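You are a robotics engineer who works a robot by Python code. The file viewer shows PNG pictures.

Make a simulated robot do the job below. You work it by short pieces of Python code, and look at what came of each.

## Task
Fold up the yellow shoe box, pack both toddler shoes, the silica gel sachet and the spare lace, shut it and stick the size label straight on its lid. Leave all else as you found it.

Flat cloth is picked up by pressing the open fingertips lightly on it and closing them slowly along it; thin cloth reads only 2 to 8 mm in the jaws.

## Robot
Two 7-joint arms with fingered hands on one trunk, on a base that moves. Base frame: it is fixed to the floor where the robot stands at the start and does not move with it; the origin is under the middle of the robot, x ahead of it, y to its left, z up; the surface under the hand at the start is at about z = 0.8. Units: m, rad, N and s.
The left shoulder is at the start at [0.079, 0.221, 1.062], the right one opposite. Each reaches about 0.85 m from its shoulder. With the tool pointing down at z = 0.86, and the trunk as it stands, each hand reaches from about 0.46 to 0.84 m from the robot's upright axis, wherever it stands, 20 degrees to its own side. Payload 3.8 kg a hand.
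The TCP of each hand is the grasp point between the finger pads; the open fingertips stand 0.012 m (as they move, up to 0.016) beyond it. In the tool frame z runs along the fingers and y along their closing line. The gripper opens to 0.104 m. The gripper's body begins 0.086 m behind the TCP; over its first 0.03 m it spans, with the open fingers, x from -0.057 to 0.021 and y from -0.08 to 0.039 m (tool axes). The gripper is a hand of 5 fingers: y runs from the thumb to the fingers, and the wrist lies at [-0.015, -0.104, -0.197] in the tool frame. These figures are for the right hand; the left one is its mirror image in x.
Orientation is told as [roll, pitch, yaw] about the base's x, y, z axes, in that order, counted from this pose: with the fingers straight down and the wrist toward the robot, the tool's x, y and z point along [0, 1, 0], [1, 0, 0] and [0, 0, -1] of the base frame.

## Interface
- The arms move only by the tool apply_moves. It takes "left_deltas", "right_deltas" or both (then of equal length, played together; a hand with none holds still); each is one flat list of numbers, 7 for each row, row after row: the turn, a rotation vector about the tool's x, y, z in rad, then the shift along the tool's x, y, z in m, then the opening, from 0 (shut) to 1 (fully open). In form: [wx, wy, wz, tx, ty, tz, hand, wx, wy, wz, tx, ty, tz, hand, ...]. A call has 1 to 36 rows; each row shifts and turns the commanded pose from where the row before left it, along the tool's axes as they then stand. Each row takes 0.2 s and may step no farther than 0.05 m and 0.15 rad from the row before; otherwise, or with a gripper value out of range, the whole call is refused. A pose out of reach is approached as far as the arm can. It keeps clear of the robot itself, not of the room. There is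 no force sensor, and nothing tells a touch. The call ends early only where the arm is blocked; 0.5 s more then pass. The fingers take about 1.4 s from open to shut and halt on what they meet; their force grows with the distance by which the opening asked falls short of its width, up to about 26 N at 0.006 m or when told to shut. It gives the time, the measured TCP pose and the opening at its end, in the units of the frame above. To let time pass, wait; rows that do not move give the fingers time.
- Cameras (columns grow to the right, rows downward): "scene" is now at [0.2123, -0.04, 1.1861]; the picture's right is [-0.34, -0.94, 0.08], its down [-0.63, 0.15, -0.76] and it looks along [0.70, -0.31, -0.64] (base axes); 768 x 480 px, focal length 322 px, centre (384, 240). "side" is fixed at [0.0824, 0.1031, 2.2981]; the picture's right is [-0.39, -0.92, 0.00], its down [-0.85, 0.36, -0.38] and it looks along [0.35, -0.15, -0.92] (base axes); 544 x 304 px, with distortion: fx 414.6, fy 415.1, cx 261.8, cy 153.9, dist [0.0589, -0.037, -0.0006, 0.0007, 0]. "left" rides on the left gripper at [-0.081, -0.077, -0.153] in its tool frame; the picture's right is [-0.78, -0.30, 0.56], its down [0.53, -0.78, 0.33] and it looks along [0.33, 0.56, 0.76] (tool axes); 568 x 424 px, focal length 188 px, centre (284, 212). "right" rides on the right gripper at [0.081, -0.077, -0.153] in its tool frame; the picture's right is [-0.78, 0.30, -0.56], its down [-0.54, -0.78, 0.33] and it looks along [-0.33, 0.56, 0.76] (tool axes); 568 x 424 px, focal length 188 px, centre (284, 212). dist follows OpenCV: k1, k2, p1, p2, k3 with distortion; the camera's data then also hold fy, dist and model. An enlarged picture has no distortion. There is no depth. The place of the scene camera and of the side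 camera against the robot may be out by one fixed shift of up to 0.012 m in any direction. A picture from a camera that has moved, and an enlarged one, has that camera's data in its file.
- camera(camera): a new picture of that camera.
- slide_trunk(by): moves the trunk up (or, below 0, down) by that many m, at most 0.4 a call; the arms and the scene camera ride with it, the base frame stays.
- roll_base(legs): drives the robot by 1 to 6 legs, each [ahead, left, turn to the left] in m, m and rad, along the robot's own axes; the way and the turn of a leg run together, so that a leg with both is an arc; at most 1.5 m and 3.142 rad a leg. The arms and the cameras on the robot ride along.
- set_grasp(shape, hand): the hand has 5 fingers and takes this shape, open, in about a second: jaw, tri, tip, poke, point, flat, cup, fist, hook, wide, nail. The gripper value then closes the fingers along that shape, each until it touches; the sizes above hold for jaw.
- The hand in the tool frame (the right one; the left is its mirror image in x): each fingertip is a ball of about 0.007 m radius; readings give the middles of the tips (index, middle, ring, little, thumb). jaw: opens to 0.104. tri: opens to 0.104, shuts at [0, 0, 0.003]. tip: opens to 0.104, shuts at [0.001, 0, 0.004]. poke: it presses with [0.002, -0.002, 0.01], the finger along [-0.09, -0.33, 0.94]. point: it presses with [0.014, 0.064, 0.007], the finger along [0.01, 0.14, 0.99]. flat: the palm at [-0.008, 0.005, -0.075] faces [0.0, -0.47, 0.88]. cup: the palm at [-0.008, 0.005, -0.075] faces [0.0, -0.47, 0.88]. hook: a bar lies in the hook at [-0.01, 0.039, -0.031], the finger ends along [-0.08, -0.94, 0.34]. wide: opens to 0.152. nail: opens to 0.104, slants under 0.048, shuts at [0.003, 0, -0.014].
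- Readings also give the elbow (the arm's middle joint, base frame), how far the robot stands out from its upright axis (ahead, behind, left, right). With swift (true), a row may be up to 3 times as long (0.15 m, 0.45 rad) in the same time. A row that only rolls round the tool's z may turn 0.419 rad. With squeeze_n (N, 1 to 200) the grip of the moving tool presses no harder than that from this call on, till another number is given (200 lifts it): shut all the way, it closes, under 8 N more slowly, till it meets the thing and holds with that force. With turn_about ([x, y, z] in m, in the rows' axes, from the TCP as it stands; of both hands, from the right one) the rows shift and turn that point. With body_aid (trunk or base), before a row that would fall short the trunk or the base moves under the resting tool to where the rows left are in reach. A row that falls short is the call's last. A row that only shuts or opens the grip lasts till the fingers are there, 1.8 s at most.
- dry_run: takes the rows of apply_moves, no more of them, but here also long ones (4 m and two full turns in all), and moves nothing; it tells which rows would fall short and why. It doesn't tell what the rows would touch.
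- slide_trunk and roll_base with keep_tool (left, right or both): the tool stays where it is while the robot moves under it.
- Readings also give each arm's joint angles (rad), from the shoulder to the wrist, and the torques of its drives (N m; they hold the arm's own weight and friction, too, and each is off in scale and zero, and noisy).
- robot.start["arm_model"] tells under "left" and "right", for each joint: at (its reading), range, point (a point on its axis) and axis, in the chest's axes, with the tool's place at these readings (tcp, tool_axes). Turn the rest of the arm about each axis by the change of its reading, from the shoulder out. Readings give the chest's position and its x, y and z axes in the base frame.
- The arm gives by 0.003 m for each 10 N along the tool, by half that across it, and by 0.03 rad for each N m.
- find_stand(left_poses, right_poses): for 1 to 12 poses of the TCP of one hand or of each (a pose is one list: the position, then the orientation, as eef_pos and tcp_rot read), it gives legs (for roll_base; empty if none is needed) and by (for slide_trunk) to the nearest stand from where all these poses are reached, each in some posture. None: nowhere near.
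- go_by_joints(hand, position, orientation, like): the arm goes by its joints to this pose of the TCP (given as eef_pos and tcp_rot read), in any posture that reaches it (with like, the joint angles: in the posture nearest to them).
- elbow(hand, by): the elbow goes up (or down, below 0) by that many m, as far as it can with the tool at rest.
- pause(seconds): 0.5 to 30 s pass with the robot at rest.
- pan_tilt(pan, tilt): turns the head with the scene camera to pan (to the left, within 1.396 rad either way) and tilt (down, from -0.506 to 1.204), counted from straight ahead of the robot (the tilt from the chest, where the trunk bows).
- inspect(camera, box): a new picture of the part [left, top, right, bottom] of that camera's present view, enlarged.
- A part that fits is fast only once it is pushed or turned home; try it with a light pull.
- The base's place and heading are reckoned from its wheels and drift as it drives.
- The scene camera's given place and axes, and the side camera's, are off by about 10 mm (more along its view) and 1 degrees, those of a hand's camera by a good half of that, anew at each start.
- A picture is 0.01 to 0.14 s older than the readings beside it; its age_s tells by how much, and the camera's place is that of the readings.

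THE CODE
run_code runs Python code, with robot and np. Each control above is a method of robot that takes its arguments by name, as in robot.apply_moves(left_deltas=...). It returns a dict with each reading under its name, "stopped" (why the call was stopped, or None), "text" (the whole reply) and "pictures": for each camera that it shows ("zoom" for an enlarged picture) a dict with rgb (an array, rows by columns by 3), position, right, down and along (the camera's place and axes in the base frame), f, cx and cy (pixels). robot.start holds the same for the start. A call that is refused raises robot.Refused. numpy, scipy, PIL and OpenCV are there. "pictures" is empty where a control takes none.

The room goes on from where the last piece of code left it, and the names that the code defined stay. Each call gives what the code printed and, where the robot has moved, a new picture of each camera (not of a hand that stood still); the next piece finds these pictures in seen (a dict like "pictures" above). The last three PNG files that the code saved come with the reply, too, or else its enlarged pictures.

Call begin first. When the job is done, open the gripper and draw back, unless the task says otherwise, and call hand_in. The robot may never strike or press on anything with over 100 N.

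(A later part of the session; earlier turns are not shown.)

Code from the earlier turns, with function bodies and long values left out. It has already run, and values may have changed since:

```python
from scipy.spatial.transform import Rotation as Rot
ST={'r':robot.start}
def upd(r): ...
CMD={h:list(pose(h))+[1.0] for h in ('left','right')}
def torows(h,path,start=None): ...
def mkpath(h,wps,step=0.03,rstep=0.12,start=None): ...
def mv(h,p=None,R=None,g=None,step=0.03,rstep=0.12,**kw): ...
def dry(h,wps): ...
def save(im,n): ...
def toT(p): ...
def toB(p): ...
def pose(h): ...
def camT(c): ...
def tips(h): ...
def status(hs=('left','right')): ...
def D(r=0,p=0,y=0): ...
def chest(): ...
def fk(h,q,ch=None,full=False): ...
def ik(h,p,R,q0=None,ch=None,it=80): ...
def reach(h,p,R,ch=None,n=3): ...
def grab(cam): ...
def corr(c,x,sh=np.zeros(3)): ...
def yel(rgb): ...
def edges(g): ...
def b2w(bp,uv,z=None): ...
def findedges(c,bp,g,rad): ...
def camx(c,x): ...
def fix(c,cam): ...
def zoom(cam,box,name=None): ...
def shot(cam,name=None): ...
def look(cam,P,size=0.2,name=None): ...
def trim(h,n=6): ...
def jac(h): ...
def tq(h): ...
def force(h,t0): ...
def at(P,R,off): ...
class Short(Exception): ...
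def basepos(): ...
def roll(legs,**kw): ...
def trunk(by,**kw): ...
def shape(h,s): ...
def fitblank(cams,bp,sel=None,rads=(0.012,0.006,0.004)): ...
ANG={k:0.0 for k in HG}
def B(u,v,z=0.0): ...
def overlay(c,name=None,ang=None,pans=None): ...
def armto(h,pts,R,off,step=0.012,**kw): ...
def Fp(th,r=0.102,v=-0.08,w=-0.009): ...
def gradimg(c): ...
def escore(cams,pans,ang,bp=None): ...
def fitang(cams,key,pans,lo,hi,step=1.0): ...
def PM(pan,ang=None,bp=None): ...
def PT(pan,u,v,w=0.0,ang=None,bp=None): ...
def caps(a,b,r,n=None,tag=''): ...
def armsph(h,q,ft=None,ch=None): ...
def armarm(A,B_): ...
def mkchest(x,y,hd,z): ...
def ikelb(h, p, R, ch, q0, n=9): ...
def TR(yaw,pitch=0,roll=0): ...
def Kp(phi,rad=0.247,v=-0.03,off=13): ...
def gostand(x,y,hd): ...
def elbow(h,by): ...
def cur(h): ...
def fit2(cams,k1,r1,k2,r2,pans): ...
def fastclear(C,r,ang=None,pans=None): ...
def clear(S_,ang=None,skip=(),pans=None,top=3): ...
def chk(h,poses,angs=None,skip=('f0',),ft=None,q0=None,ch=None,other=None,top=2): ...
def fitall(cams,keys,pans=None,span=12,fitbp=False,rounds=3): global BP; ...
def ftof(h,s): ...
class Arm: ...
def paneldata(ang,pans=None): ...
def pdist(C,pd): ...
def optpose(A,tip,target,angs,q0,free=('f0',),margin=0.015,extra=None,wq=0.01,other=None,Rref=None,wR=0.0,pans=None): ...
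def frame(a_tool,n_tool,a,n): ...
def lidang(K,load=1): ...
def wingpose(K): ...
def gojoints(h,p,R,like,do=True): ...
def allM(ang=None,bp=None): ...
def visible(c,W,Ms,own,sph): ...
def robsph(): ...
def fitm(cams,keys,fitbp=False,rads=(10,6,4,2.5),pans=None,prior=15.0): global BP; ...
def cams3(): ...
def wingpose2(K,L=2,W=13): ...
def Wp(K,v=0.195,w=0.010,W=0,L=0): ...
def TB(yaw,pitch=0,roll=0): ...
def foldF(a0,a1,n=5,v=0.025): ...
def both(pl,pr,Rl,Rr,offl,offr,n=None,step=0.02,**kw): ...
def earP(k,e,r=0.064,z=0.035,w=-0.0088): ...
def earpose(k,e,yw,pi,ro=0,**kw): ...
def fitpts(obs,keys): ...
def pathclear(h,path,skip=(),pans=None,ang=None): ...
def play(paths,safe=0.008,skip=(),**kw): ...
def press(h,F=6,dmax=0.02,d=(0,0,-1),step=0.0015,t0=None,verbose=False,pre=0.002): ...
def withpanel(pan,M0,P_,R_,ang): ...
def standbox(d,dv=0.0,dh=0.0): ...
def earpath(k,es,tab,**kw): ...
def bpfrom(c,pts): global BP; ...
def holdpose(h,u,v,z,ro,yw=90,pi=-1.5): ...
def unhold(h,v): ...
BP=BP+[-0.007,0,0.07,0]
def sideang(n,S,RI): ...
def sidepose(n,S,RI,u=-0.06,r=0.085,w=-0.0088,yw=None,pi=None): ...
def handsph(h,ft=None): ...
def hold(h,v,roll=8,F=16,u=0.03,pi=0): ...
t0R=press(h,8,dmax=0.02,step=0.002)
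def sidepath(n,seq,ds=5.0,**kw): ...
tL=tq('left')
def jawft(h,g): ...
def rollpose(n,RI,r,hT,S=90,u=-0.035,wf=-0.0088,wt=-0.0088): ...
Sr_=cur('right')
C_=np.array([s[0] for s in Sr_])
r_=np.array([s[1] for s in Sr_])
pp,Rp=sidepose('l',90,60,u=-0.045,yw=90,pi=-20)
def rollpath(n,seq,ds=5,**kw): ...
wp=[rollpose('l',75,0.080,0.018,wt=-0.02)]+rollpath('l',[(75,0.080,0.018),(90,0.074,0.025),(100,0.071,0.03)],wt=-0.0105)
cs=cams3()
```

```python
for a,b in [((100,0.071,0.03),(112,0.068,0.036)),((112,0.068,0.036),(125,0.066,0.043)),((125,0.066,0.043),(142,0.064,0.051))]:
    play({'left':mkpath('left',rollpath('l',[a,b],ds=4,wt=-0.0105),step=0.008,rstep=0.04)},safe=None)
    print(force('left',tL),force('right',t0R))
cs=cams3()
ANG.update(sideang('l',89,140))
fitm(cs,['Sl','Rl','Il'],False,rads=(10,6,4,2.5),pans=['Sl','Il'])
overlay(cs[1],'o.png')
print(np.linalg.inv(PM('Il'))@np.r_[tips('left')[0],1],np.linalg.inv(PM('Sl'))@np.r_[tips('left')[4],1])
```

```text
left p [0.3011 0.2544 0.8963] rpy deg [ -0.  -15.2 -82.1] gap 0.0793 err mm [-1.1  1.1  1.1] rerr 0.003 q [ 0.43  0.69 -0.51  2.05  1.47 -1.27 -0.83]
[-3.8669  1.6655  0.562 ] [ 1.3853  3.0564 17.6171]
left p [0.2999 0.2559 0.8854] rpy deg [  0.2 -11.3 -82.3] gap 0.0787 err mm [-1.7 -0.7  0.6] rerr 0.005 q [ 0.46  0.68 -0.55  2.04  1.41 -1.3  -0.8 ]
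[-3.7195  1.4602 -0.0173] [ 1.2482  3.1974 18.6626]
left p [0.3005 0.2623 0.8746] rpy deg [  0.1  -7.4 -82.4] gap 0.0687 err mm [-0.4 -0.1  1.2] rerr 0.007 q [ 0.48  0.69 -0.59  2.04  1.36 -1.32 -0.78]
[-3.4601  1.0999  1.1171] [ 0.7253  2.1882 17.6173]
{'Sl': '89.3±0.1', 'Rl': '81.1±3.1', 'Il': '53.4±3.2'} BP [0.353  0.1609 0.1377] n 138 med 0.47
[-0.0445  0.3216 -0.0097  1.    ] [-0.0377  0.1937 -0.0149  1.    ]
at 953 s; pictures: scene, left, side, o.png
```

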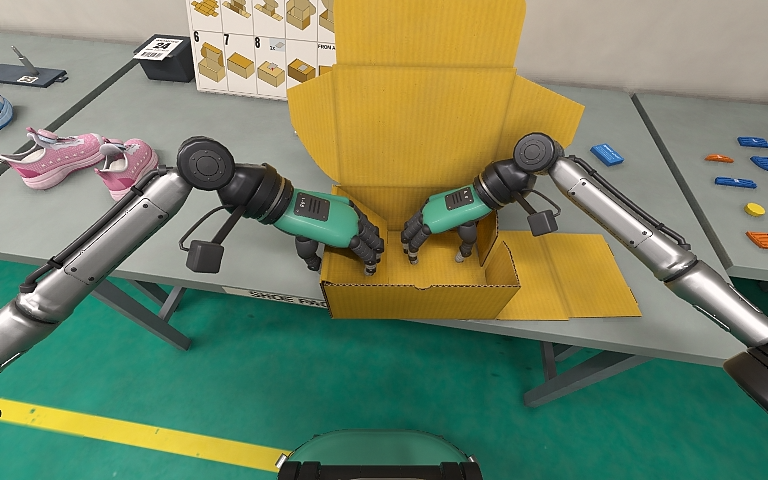

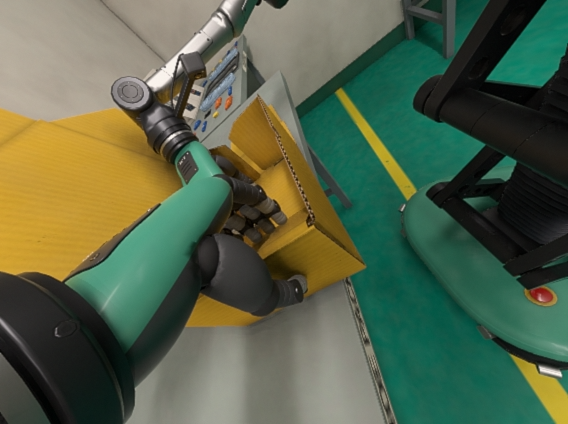

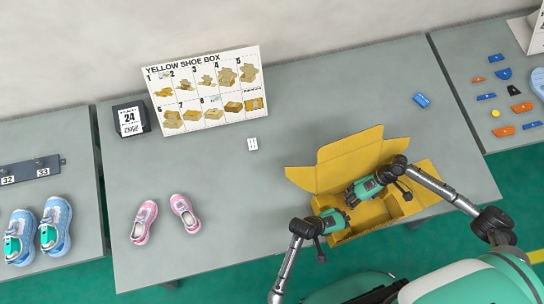

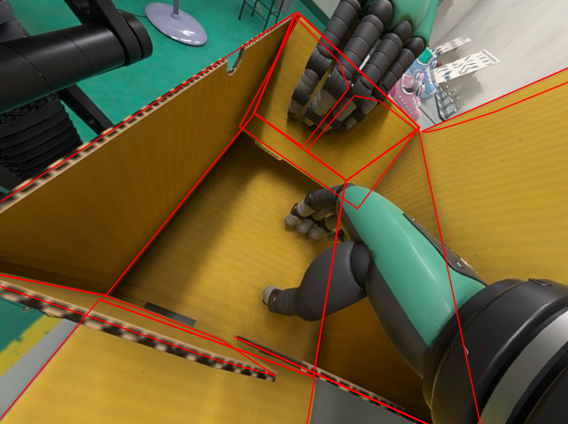

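```python
print(CMD['left'][2]); print(np.array(ST['r']['left_fingertips'])); upd(robot.pause(seconds=1.0)); status(['left']); print(np.array(ST['r']['left_fingertips']))
for t in tips('left'): print((np.linalg.inv(PM('Il'))@np.r_[t,1])[:3],(np.linalg.inv(PM('Sl'))@np.r_[t,1])[:3])
zoom('left',[200,130,400,330],'z.png')
```

```text
0.4616539195580162
[[-0.0062  0.0423  0.005 ]
 [ 0.0113  0.039   0.0045]
 [ 0.0278  0.0368  0.0003]
 [ 0.0422  0.0394 -0.0123]
 [ 0.0002 -0.0368  0.0038]]
left p [0.3005 0.262  0.8743] rpy deg [ -0.1  -7.3 -82.4] gap 0.0429 err mm [-0.4 -0.4  0.9] rerr 0.005 q [ 0.48  0.69 -0.59  2.04  1.36 -1.32 -0.78]
[[-0.0062  0.0308  0.0043]
 [ 0.0107  0.0267  0.0037]
 [ 0.028   0.0256 -0.0002]
 [ 0.0429  0.0248 -0.0122]
 [-0.0004 -0.0312  0.0032]]
[-0.0444  0.3143 -0.0011] [-0.0444  0.2007  0.0526]
[-0.0275  0.3113  0.0017] [-0.0275  0.2008  0.0485]
[-0.0102  0.3077  0.    ] [-0.0102  0.2046  0.0471]
[ 0.0047  0.2979 -0.007 ] [0.0047 0.2164 0.045 ]
[-0.0383  0.2745  0.0464] [-0.0383  0.1947 -0.0091]
at 955 s; pictures: scene, left, side, z.png
```

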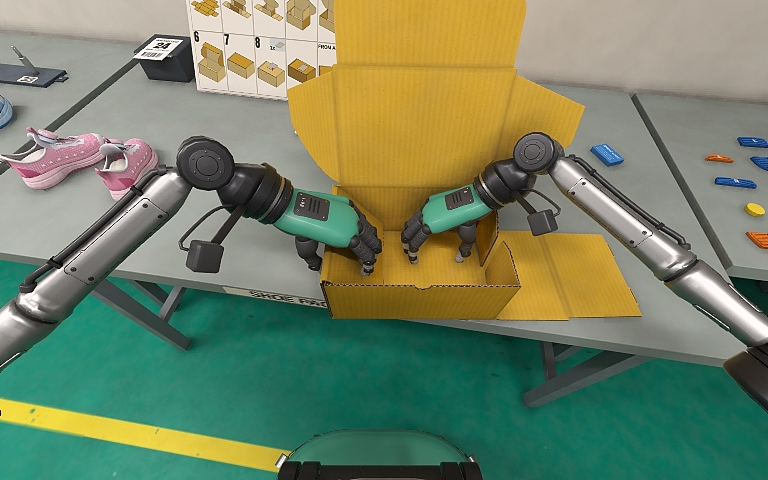

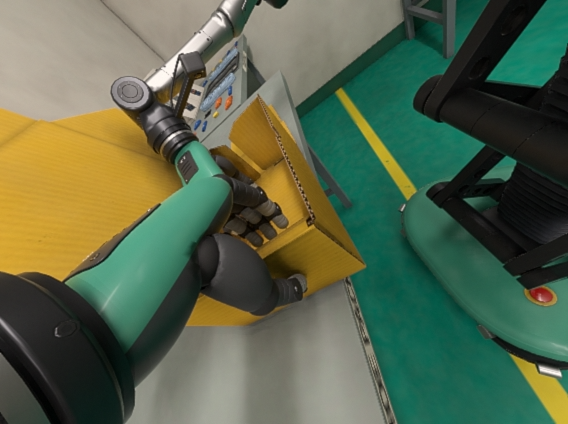

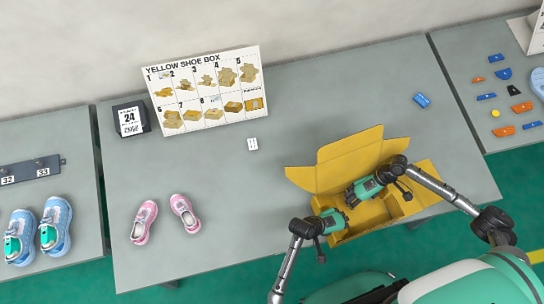

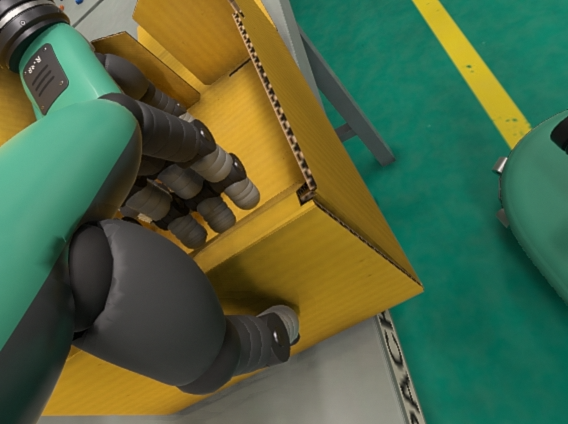

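```python
for a,b in [((142,0.064,0.051),(153,0.064,0.057)),((153,0.064,0.057),(165,0.064,0.062))]:
    play({'left':mkpath('left',rollpath('l',[a,b],ds=6,wt=-0.0095),step=0.008,rstep=0.04)},safe=None,quiet=True); upd(robot.pause(seconds=0.8)); status(['left'])
    print(force('left',tL),force('right',t0R))
for t in tips('left'): print((np.linalg.inv(PM('Sl'))@np.r_[t,1])[:3])
zoom('right',[220,20,420,220],'z.png')
```

```text
left p [0.2982 0.2661 0.8672] rpy deg [  0.4  -6.1 -82.4] gap 0.0357 err mm [-2.2 -0.2  1.1] rerr 0.009 q [ 0.48  0.69 -0.6   2.03  1.34 -1.32 -0.78]
[-3.3013  2.2591  0.7846] [ 0.9759  3.3302 18.201 ]
left p [0.2963 0.2727 0.8618] rpy deg [  0.2  -4.9 -82.5] gap 0.0273 err mm [-3.3  0.7  1.7] rerr 0.009 q [ 0.48  0.7  -0.6   2.03  1.34 -1.33 -0.79]
[-3.5086  2.0561  1.3138] [ 0.7396  3.8203 17.9861]
[-0.0461  0.187   0.0311]
[-0.0301  0.186   0.0284]
[-0.0131  0.1897  0.0284]
[0.0015 0.2026 0.0271]
[-0.0399  0.185  -0.0094]
at 959 s; pictures: scene, right, left, side, z.png
```

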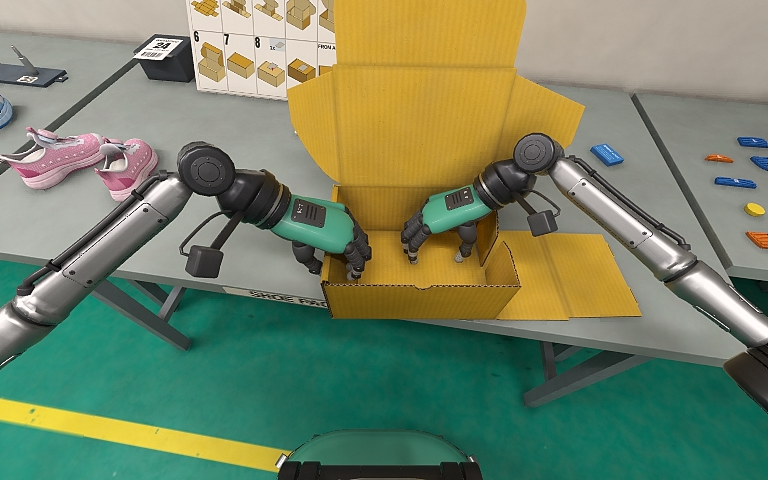

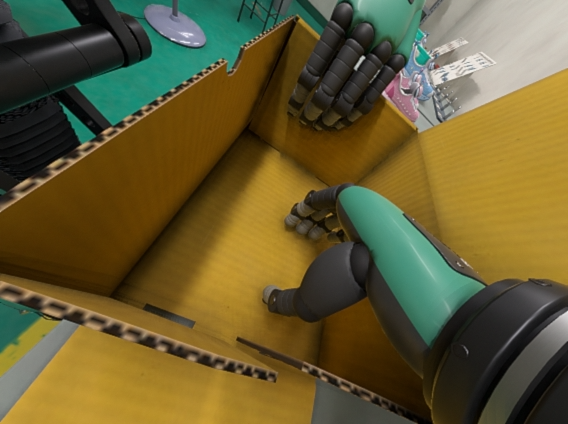

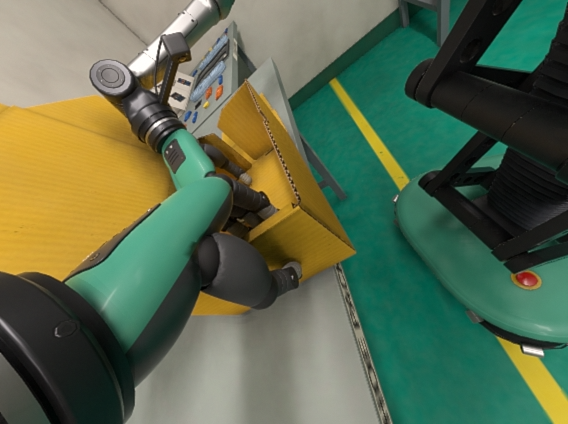

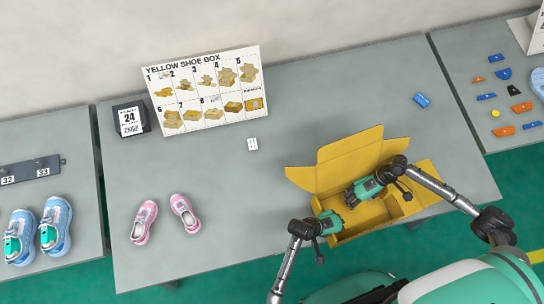

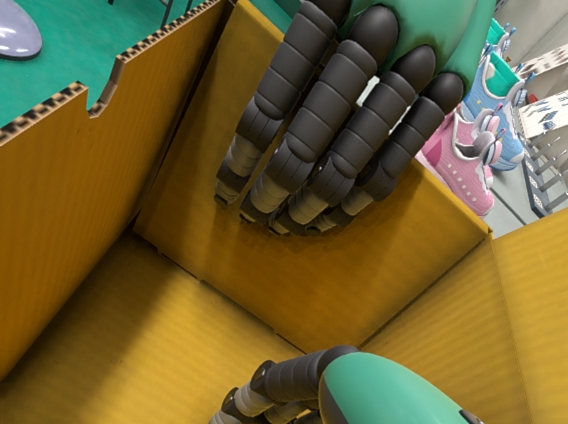

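```python
p_,R_,g_=rollpose('l',180,0.068,0.068,wt=-0.0088); print(g_)
chk('left',[(p_,R_)],[sideang('l',90,180)],skip=('f0','f1','f2','th0','th'),ft=jawft('left',g_),top=4)
p1,R1,g1=rollpose('l',172,0.067,0.066)
play({'left':mkpath('left',[(p1,R1,g1),(p_,R_,g_)],step=0.004,rstep=0.04)},safe=None,quiet=True); upd(robot.pause(seconds=0.8)); status(['left'])
zoom('right',[220,20,420,220],'z0.png')
mv('left',g=0.0,safe=None,squeeze_n=20); upd(robot.pause(seconds=1.5)); status(['left'])
for t in tips('left'): print((np.linalg.inv(PM('Sl'))@np.r_[t,1])[:3])
zoom('right',[220,20,420,220],'z.png')
```

```text
0.08269230769230813
0 e0 [ 0.51  0.7  -0.64  2.02  1.27 -1.37 -0.75] [('f3/Il', 2), ('f3/Kl', 5), ('f3/Fl', 8), ('f3/Sl', 8)] 
left p [0.296  0.275  0.8605] rpy deg [  0.4  -1.1 -82.6] gap 0.0221 err mm [-2.7 -4.2  7.9] rerr 0.022 q [ 0.51  0.7  -0.64  2.03  1.28 -1.36 -0.74]
left p [0.2962 0.2751 0.8607] rpy deg [  0.5  -1.1 -82.4] gap 0.0221 err mm [-2.5 -4.1  8.1] rerr 0.022 q [ 0.52  0.7  -0.64  2.03  1.28 -1.36 -0.74]
left p [0.2961 0.2751 0.8606] rpy deg [  0.5  -1.  -82.4] gap 0.0226 err mm [-2.6 -4.1  8. ] rerr 0.021 q [ 0.52  0.7  -0.64  2.03  1.28 -1.36 -0.74]
[-0.0473  0.1849  0.0262]
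[-0.0292  0.1848  0.0259]
[-0.0144  0.1891  0.0267]
[0.0011 0.2007 0.0239]
[-0.0409  0.1851 -0.0079]
at 963 s; pictures: scene, left, side, z0.png, z.png
```

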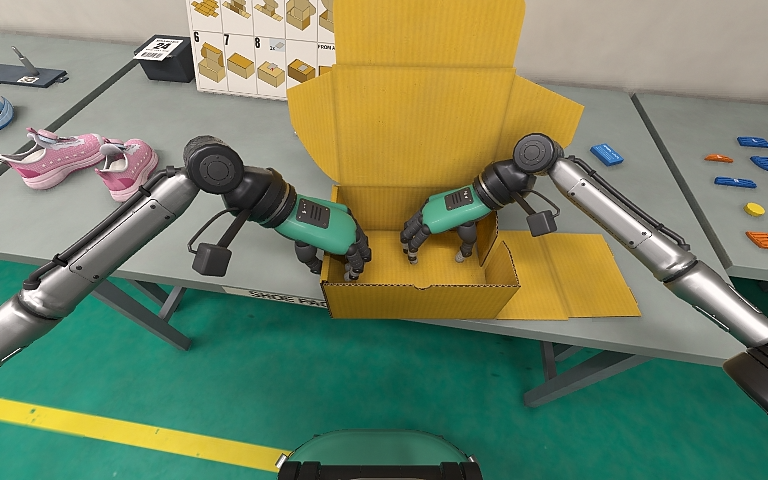

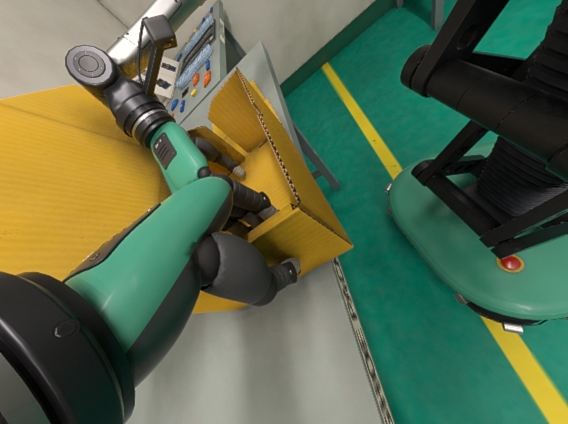

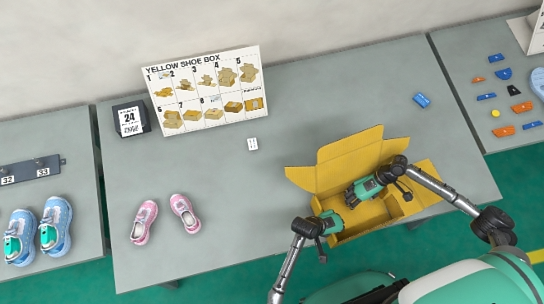

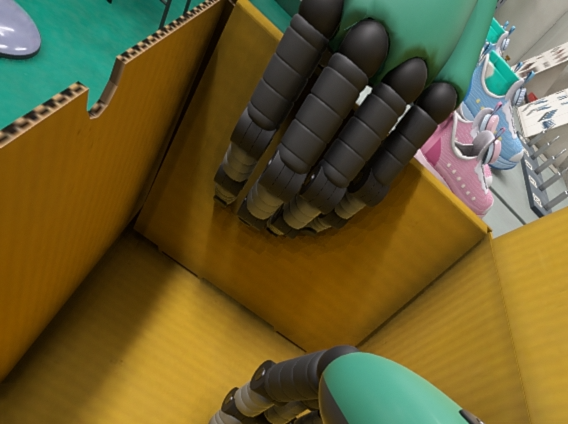

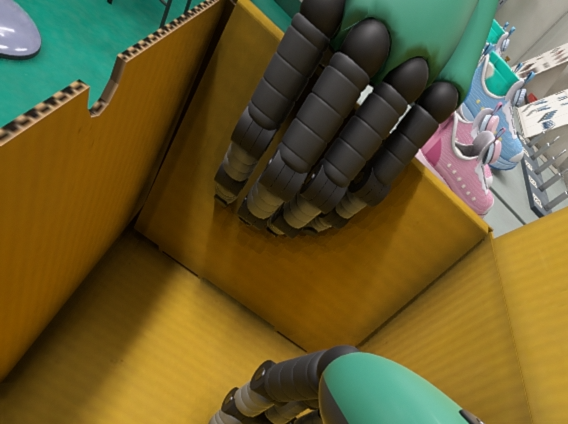

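```python
print(force('left',tL))
pc=CMD['left'][0].copy()
for dz in (0.004,0.008,0.011,0.014):
    mv('left',pc+[0,0,dz],safe=None,quiet=True); upd(robot.pause(seconds=0.5)); status(['left']); print(force('left',tL))
    if ST['r']['left_gripper_gap' if 'left_gripper_gap' in ST['r'] else [k for k in ST['r'] if 'left' in k and ('gap' in k or 'open' in k or 'width' in k)][0]]<0.014: break
zoom('right',[220,20,420,220],'z.png')
```

```text
[-3.543  -6.5439  8.0119]
left p [0.299  0.2757 0.8605] rpy deg [  0.3  -0.9 -82.4] gap 0.0224 err mm [ 0.3 -3.5  3.9] rerr 0.018 q [ 0.52  0.7  -0.64  2.03  1.28 -1.37 -0.74]
[-2.5833 -7.5717  2.4365]
left p [0.2978 0.2764 0.8612] rpy deg [  0.2  -0.6 -82.4] gap 0.0222 err mm [-0.9 -2.8  0.6] rerr 0.013 q [ 0.52  0.7  -0.64  2.03  1.28 -1.38 -0.74]
[-1.9062 -6.0548 -2.5312]
left p [0.2973 0.2762 0.861 ] rpy deg [  0.   -0.5 -82.4] gap 0.0216 err mm [-1.4 -3.  -2.6] rerr 0.009 q [ 0.52  0.7  -0.64  2.04  1.28 -1.38 -0.73]
[-0.7799 -5.2045 -5.8526]
left p [0.2974 0.2764 0.8622] rpy deg [ -0.1  -0.3 -82.2] gap 0.018 err mm [-1.3 -2.8 -4.4] rerr 0.006 q [ 0.52  0.7  -0.64  2.04  1.28 -1.39 -0.73]
[-0.2218 -4.0382 -8.2401]
at 968 s; pictures: scene, left, side, z.png
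```

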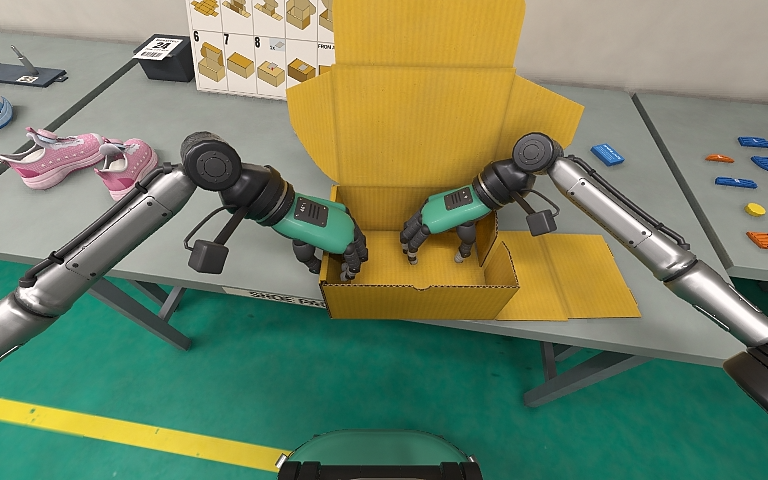

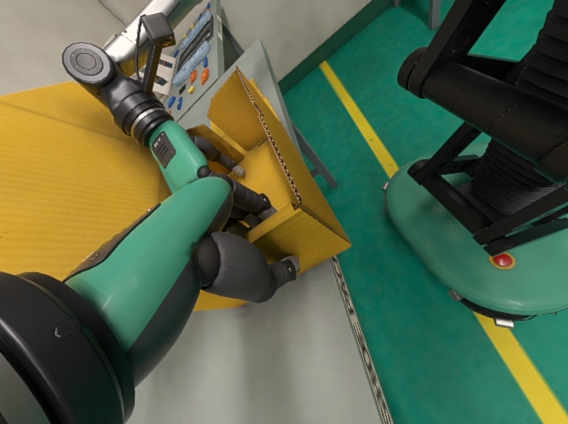

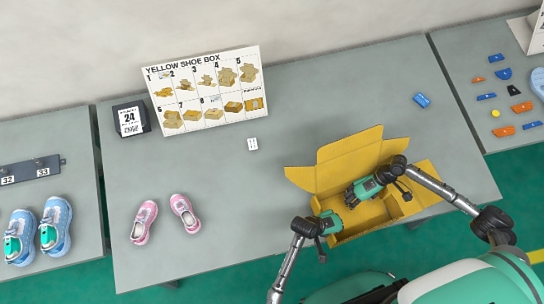

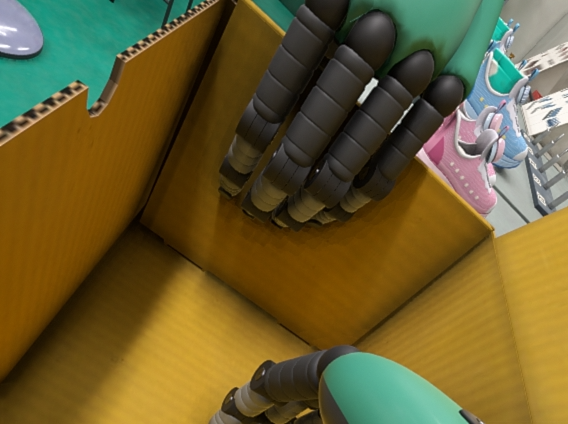

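```python
print([k for k in ST['r'] if 'left' in k])
mv('left',pc+[0,0,0.014],g=0.0,safe=None,quiet=True,squeeze_n=200); upd(robot.pause(seconds=1.0)); status(['left']); print(force('left',tL))
for t in tips('left'): print((np.linalg.inv(PM('Sl'))@np.r_[t,1])[:3])
zoom('right',[220,20,420,220],'z.png')
```

```text
['left_eef_pos', 'left_tcp_rot', 'left_finger_gap', 'left_shape', 'left_fingertips', 'left_joint angles', 'left_joint torques', 'left_elbow', 'trunk travel left (down, up)']
left p [0.2953 0.2804 0.862 ] rpy deg [ -0.2  -0.1 -82.2] gap 0.0108 err mm [-3.4  1.2 -4.6] rerr 0.004 q [ 0.52  0.71 -0.63  2.04  1.29 -1.39 -0.73]
[-3.4965  2.2616 -9.9504]
[-0.0459  0.1875  0.013 ]
[-0.0303  0.1868  0.0125]
[-0.0139  0.1907  0.0149]
[0.0013 0.2023 0.0135]
[-0.041   0.1874 -0.0064]
at 970 s; pictures: scene, left, side, z.png
```

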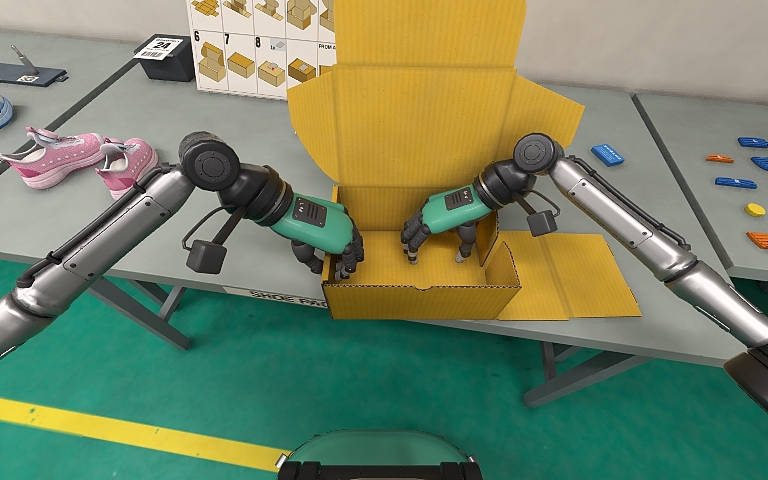

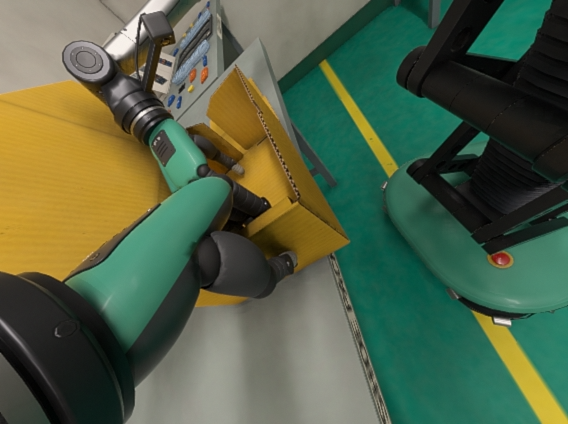

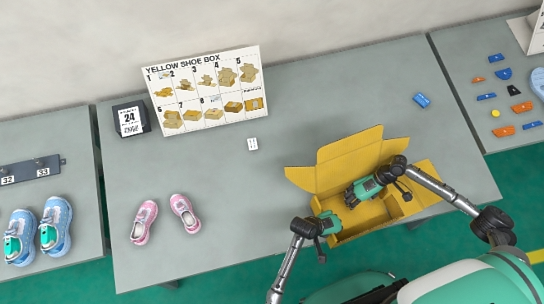

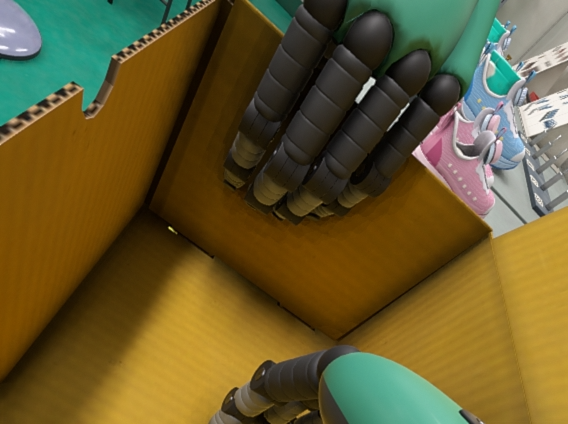

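```python
mv('left',pc+[0,0.001,0.008],safe=None,quiet=True); mv('left',pc+[0,0.001,0.000],safe=None,quiet=True); upd(robot.pause(seconds=1.5)); status(['left']); print(force('left',tL))
zoom('right',[240,80,360,170],'z0.png')
mv('left',pc+[0,0.001,0.007],safe=None,quiet=True)
mv('left',g=0.45,safe=None,quiet=True); upd(robot.pause(seconds=2.0)); status(['left'])
zoom('right',[240,80,360,170],'z.png')
```

```text
left p [0.2968 0.2807 0.8599] rpy deg [  0.5  -0.3 -82.2] gap 0.0076 err mm [-1.9  0.5  7.3] rerr 0.01 q [ 0.52  0.7  -0.64  2.04  1.28 -1.38 -0.74]
[-7.9971  3.5232  9.785 ]
left p [0.2962 0.2804 0.8598] rpy deg [  0.1  -0.2 -82. ] gap 0.0471 err mm [-2.5  0.2  0.2] rerr 0.004 q [ 0.52  0.7  -0.64  2.03  1.28 -1.38 -0.73]
at 978 s; pictures: scene, left, side, z0.png, z.png
```

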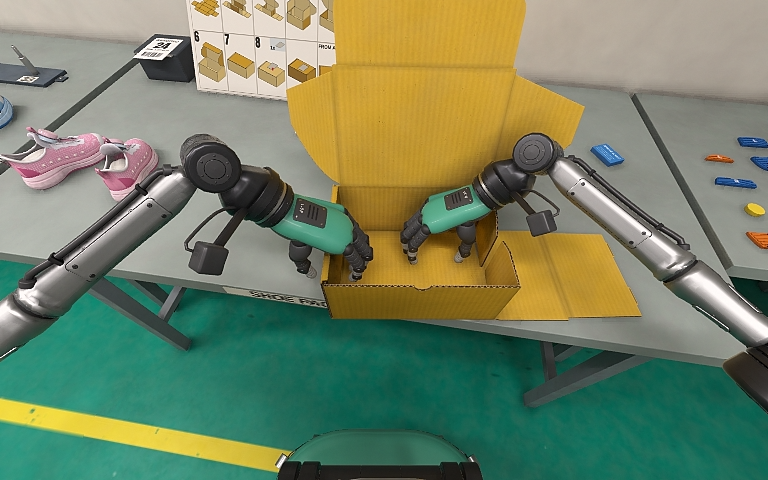

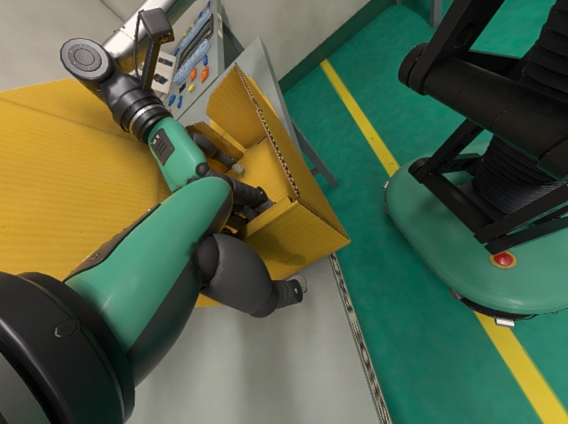

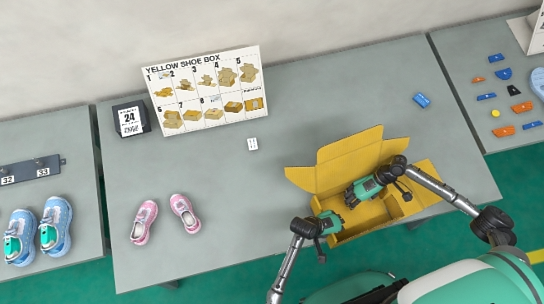

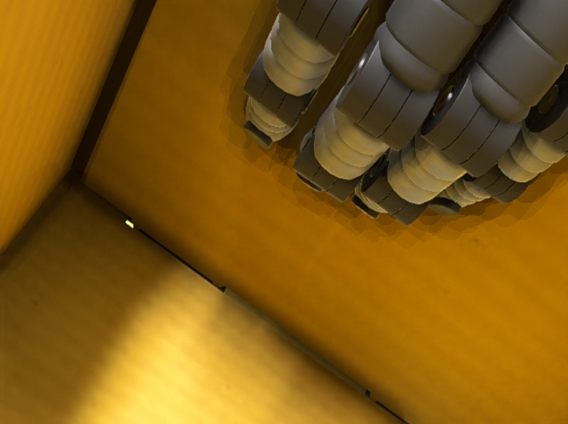

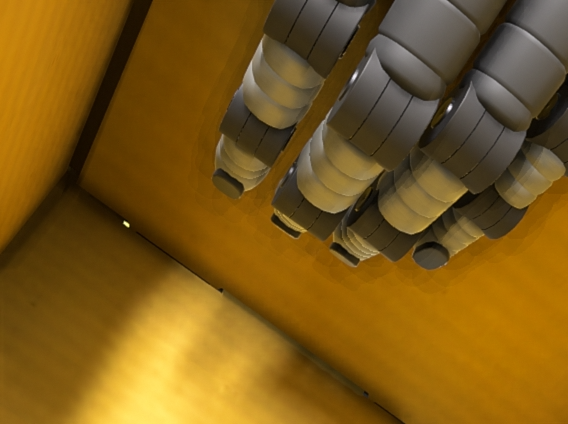

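```python
ANG.update(sideang('l',90,180))
mv('left',g=0.0,safe=None,quiet=True,squeeze_n=15); upd(robot.pause(seconds=0.7)); status(['left'])
h='right'
play({h:mkpath(h,[holdpose(h,0.03,-0.045,0.012,7,pi=0),holdpose(h,0.03,-0.045,0.022,-4,pi=0)],step=0.006,rstep=0.05)},safe=None,squeeze_n=200)
path=mkpath(h,[holdpose(h,0.03,-0.036,0.10,-4,pi=0),holdpose(h,0.015,-0.035,0.16,-4,pi=0),(B(-0.02,-0.10,0.19),TB(85,-3,-4))],step=0.025)
print(pathclear(h,path,()))
play({h:path},safe=0.002)
print(armarm(cur('left'),cur('right')))
```

```text
left p [0.2961 0.28   0.8599] rpy deg [  0.2  -0.2 -82.6] gap 0.004 err mm [-2.6 -0.1  0.3] rerr 0.009 q [ 0.52  0.7  -0.64  2.03  1.28 -1.38 -0.74]
right p [0.3787 0.1189 0.8255] rpy deg [-4.  0. 98.] gap 0.0639 err mm [ 0.9 -0.1  0.5] rerr 0.003 q [ 0.62  0.72 -0.74  1.82  1.33 -1.25 -0.92]
((np.float64(0.00772218075777947), np.str_('th0'), 0), [7, 10, 16, 16, 26, 37, 48, 57, 56, 64])
right p [0.3466 0.0569 0.9897] rpy deg [-4.  -3.  92.9] gap 0.0639 err mm [-0.2 -2.2  0. ] rerr 0.001 q [ 0.64  0.98 -0.4   2.14  1.63 -1.42 -0.67]
('palm/f0', 146)
at 985 s; pictures: scene, right, left, side
```

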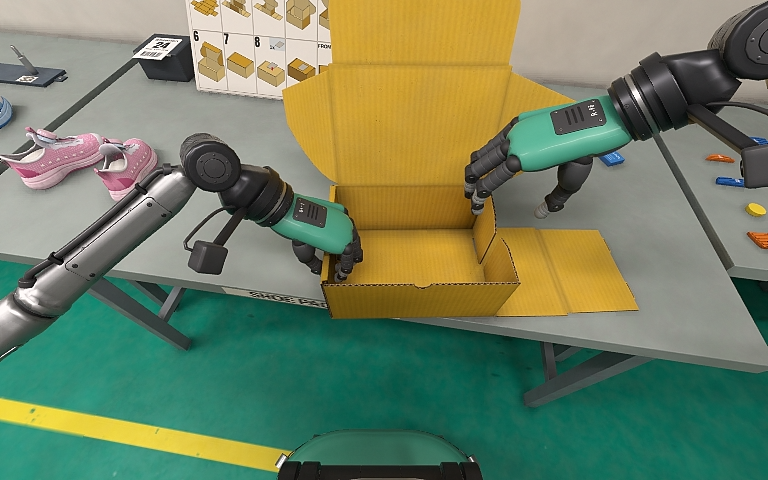

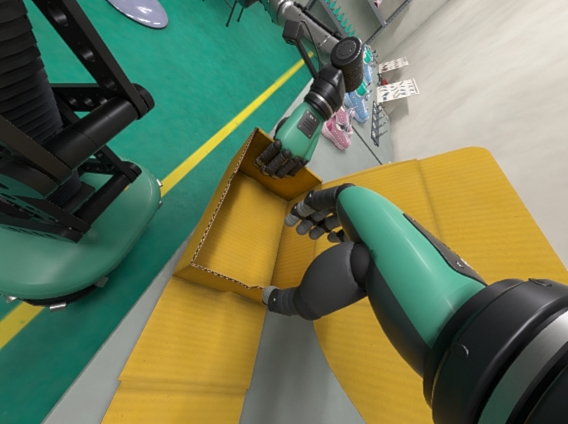

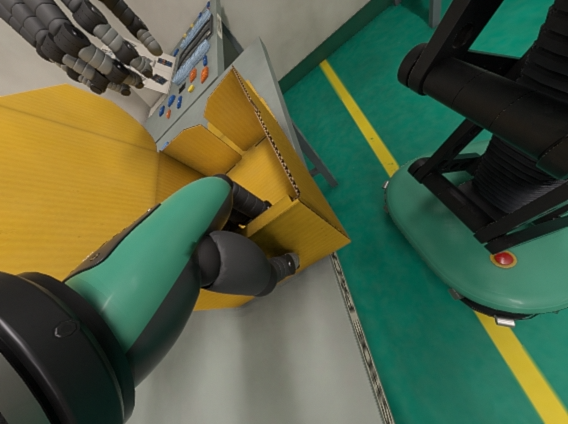

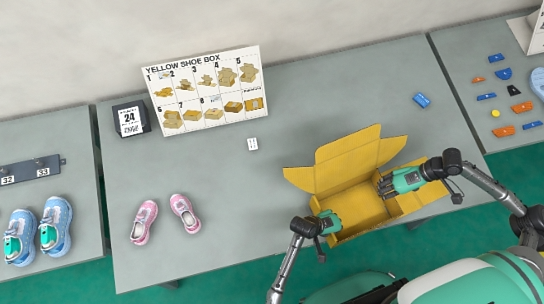

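```python
cs=cams3(); fitm(cs,['F','K','L','Sl','Fr','Kr','Wl','Wr'],True)
print(basepos())
def boxmove(h,bp,n=None):
    # rigid motion of the holding hand that takes the box from BP to bp
    p,R,g=CMD[h]; out=[]; d=np.array(bp)-BP[:3]; n=n or int(max(3,np.ceil(abs(d[2])/0.03),np.ceil(np.hypot(d[0],d[1])/0.012)))
    for t in np.linspace(0,1,n+1)[1:]:
        Rz=Rot.from_euler('z',d[2]*t).as_matrix(); c0=np.r_[BP[:2],0]; out.append((c0+np.r_[d[:2]*t,0]+Rz@(p-c0),Rz@R,g))
    return out
wp=boxmove('left',(0.353,0.165,-0.138))
ch=mkchest(basepos()[0],basepos()[1],-7.9,1.19)
chk('left',[(CMD['left'][0],CMD['left'][1])]+[(w[0],w[1]) for w in wp[::3]+wp[-1:]],ch=ch)
```

```text
{'F': '89.6±0.1', 'K': '89.6±0.1', 'L': '-17.3±0.2', 'Sl': '90.3±0.1', 'Fr': '88.9±0.4', 'Kr': '93.0±0.3', 'Wl': '-40.5±0.3', 'Wr': '1.6±0.4'} BP [0.355  0.1636 0.1596] n 1717 med 0.44
[-0.0652  0.1552  0.1371]
0 e0 [ 0.1   1.11 -0.29  2.26  1.4  -1.1  -0.64] [('th/Sl', -4), ('f3/Il', -3)] 
1 e0 [ 0.12  1.1  -0.3   2.23  1.42 -1.13 -0.68] [('f1/Il', -3), ('th/Sl', -3)] 
2 e0 [ 0.2   1.07 -0.34  2.16  1.48 -1.2  -0.8 ] [('f1/Il', -5), ('f2/Il', -3)] 
3 e0 [ 0.28  1.03 -0.37  2.09  1.53 -1.27 -0.92] [('f1/Il', -6), ('f1/Fl', -3)] 
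4 e0 [ 0.36  0.99 -0.41  2.02  1.56 -1.35 -1.02] [('f1/Il', -7), ('f1/Kl', -3)] 
5 e0 [ 0.36  0.99 -0.41  2.02  1.56 -1.35 -1.02] [('f1/Il', -7), ('f1/Kl', -3)]
at 985 s; pictures: none, as the robot has not moved
```

```python
pl=CMD['left'][0].copy(); Rl=CMD['left'][1].copy()
roll([[0.0,0.0,-0.275]],keep_tool='left'); status()
print(pl,CMD['left'])
print(clear(cur('right'),top=2))
cs=cams3(); fitm(cs,['F','K','L','Sl'],True,rads=(16,10,6,4,2.5))
```

```text
base [-0.0642  0.1551 -0.1329] None
left p [0.2977 0.282  0.8585] rpy deg [  0.2  -0.2 -81.9] gap 0.0026 err mm [0. 0. 0.] rerr 0.0 q [ 0.09  1.11 -0.28  2.26  1.4  -1.11 -0.64]
right p [ 0.3055 -0.0485  0.9909] rpy deg [-3.9 -3.1 77.4] gap 0.0639 err mm [0. 0. 0.] rerr 0.0 q [ 0.65  0.97 -0.4   2.14  1.63 -1.43 -0.67]
[0.2987 0.2802 0.8596] [array([0.2977, 0.282 , 0.8585]), array([[ 0.9901,  0.1404,  0.0035],
       [ 0.1404, -0.9901, -0.0035],
       [ 0.003 ,  0.004 , -1.    ]]), 0.0]
[('f0/F', 72), ('f0/Fr', 73)]
{'F': '89.3±0.1', 'K': '89.4±0.1', 'L': '-16.9±0.2', 'Sl': '90.0±0.1'} BP [0.3557 0.1648 0.1635] n 1876 med 0.5
at 988 s; pictures: scene, right, side
```

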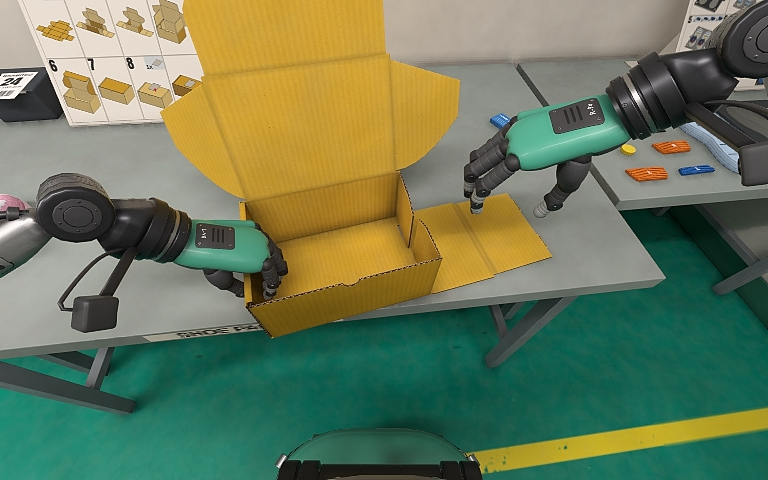

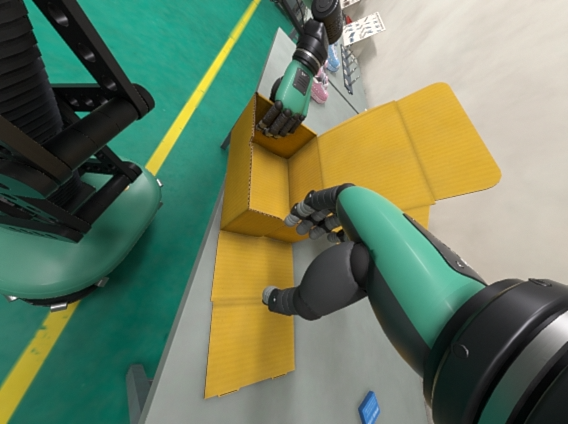

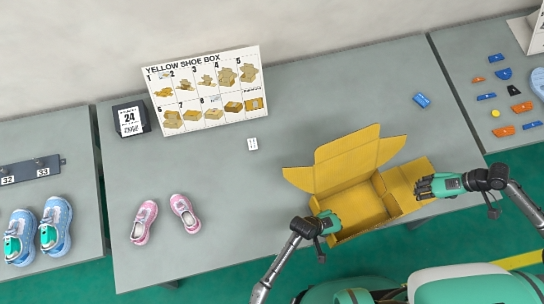

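```python
BPo=BP.copy(); tgt=(0.351,0.158,-0.14)
wp=boxmove('left',tgt)
BP[:3]=tgt; print(clear(cur('right'),top=3))
play({'left':wp},safe=None)
cs=cams3(); fitm(cs,['F','K','L','Sl','Fr','Kr'],True,rads=(24,16,10,6,4,2.5)); overlay(cs[0],'o.png')
```

```text
[('f3/Wr', 72), ('f0/Fr', 79), ('f2/Wr', 83)]
left p [0.3304 0.2884 0.8604] rpy deg [ -0.1  -0.3 -98.9] gap 0.0019 err mm [-0.2  1.2  1.9] rerr 0.009 q [ 0.35  0.98 -0.41  2.03  1.55 -1.36 -1.  ]
{'F': '89.7±0.1', 'K': '88.8±0.1', 'L': '-16.6±0.2', 'Sl': '89.9±0.1', 'Fr': '90.5±0.5', 'Kr': '93.7±0.3'} BP [0.3654 0.1628 0.0003] n 1831 med 0.46
at 991 s; pictures: scene, left, side, o.png
```

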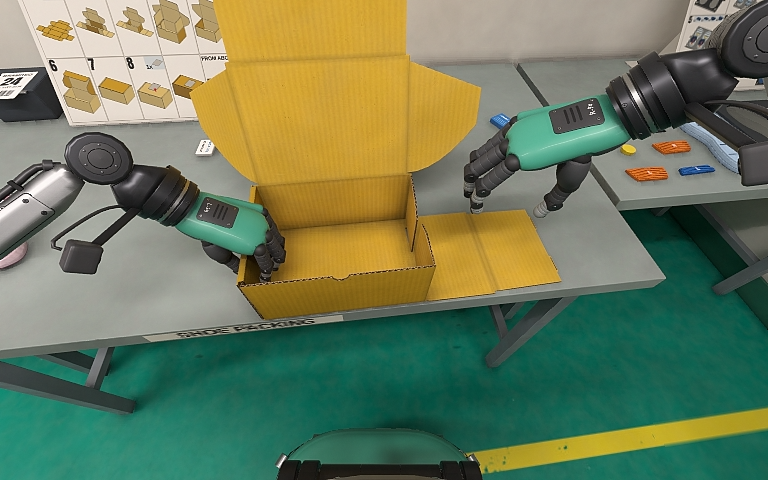

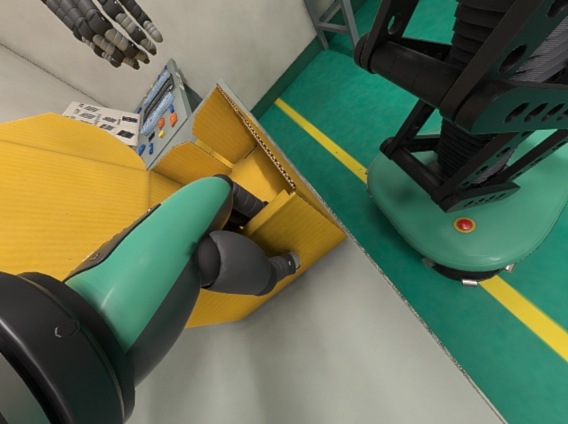

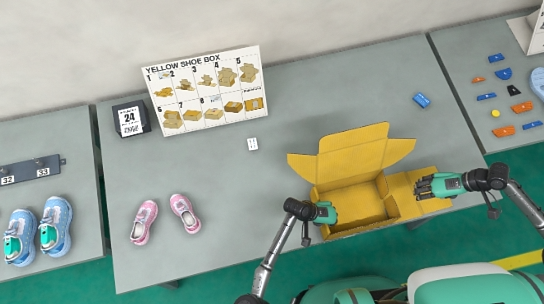

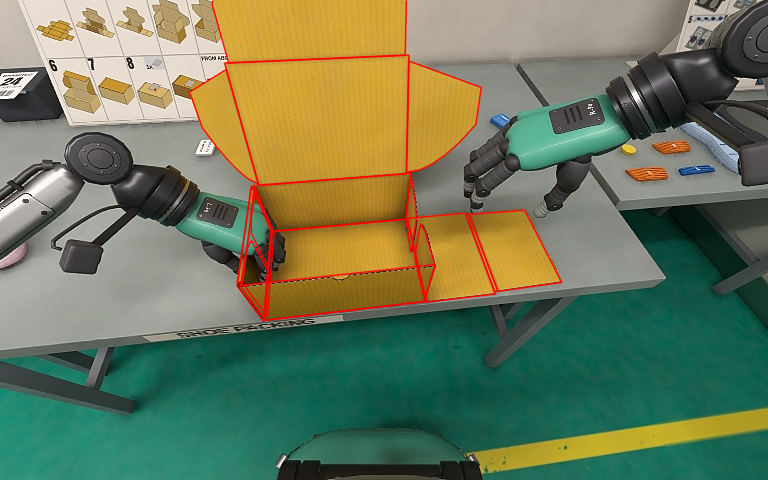

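```python
wp=boxmove('left',(0.353,0.158,-0.14))
play({'left':wp},safe=None)
BP[:3]=(0.353,0.158,-0.12)
cs=cams3(); fitm(cs,['F','K','L','Sl','Fr','Kr'],True,rads=(24,16,10,6,4,2.5)); overlay(cs[0],'o.png')
```

```text
left p [0.3335 0.2868 0.8607] rpy deg [  -0.2   -0.1 -106.9] gap 0.0014 err mm [-2.5  0.8  2.2] rerr 0.01 q [ 0.44  0.92 -0.46  1.96  1.57 -1.46 -1.12]
{'F': '89.1±0.1', 'K': '89.4±0.1', 'L': '-16.8±0.2', 'Sl': '89.4±0.1', 'Fr': '91.9±0.5', 'Kr': '94.4±0.3'} BP [ 0.3447  0.1549 -0.2071] n 1942 med 0.45
at 992 s; pictures: scene, left, side, o.png
```

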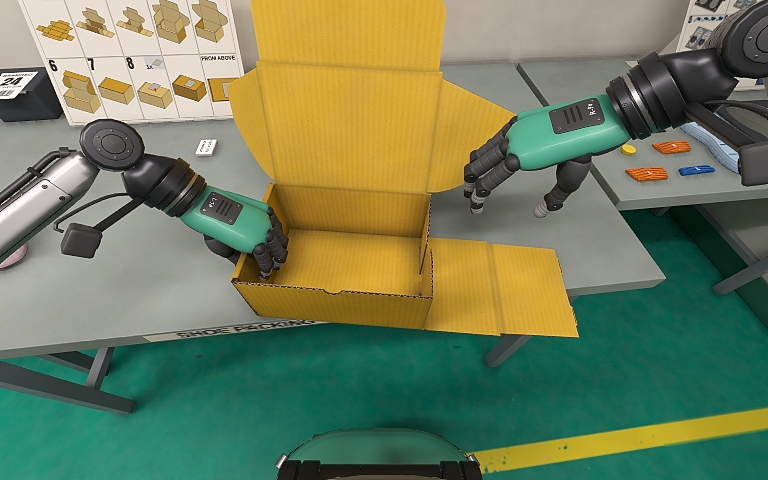

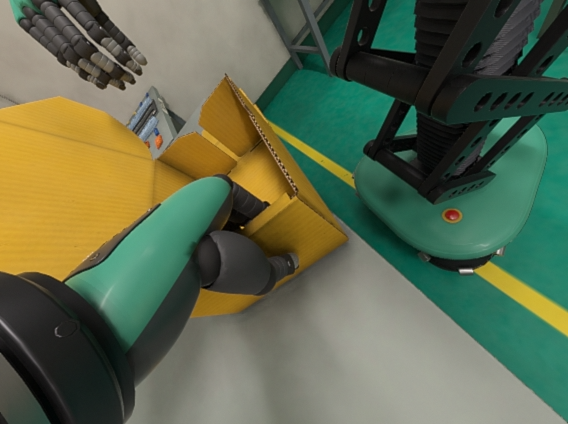

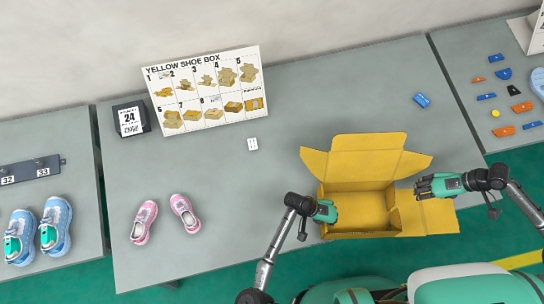

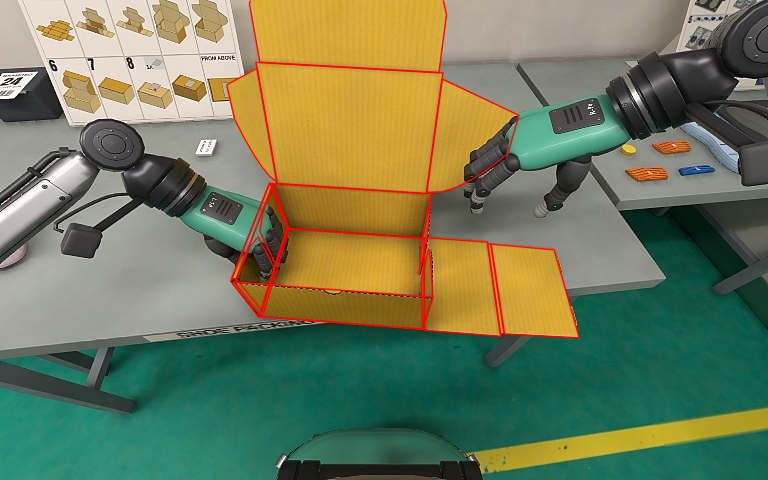

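```python
mv('left',g=0.5,safe=None,quiet=True,squeeze_n=200); upd(robot.pause(seconds=1.0))
p_,R_=pose('left'); print(np.linalg.inv(PM('base'))@np.r_[p_,1])
path=mkpath('left',[(p_+[0,0,0.06],R_),(B(-0.04,0.12,0.16),TB(-88,-3,4)),(B(-0.02,0.06,0.19),TB(-88,-3,4))],step=0.02)
print(pathclear('left',path,()))
play({'left':path},safe=0.002)
standbox(0.41,-0.05)
cs=cams3(); fitm(cs,['F','K','L','Sl','Fr','Kr'],True,rads=(16,10,6,4,2.5)); status()
```

```text
[-0.0386  0.1268  0.0606  1.    ]
((np.float64(0.02008597348350547), np.str_('f0'), 0), [20, 20, 20, 20, 23, 34, 35, 42, 51, 63])
left p [0.3356 0.2185 0.9918] rpy deg [  3.8  -3.  -99.7] gap 0.0509 err mm [-1.9  0.7  2.1] rerr 0.003 q [ 0.71  0.83 -0.46  2.12  1.59 -1.52 -0.69]
base [-0.0727  0.1902 -0.2049] None
{'F': '89.4±0.1', 'K': '89.5±0.1', 'L': '-18.3±0.2', 'Sl': '89.4±0.1', 'Fr': '89.5±0.4', 'Kr': '92.4±0.3'} BP [ 0.344   0.1552 -0.2055] n 2068 med 0.45
left p [0.3366 0.2226 0.9899] rpy deg [   3.9   -3.1 -104.2] gap 0.0509 err mm [0. 0. 0.] rerr 0.0 q [ 0.71  0.83 -0.46  2.12  1.59 -1.52 -0.69]
right p [ 0.2874 -0.0402  0.9897] rpy deg [-3.9 -3.1 73.2] gap 0.0639 err mm [0. 0. 0.] rerr 0.0 q [ 0.65  0.97 -0.4   2.14  1.63 -1.43 -0.67]
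at 999 s; pictures: scene, right, left, side
```

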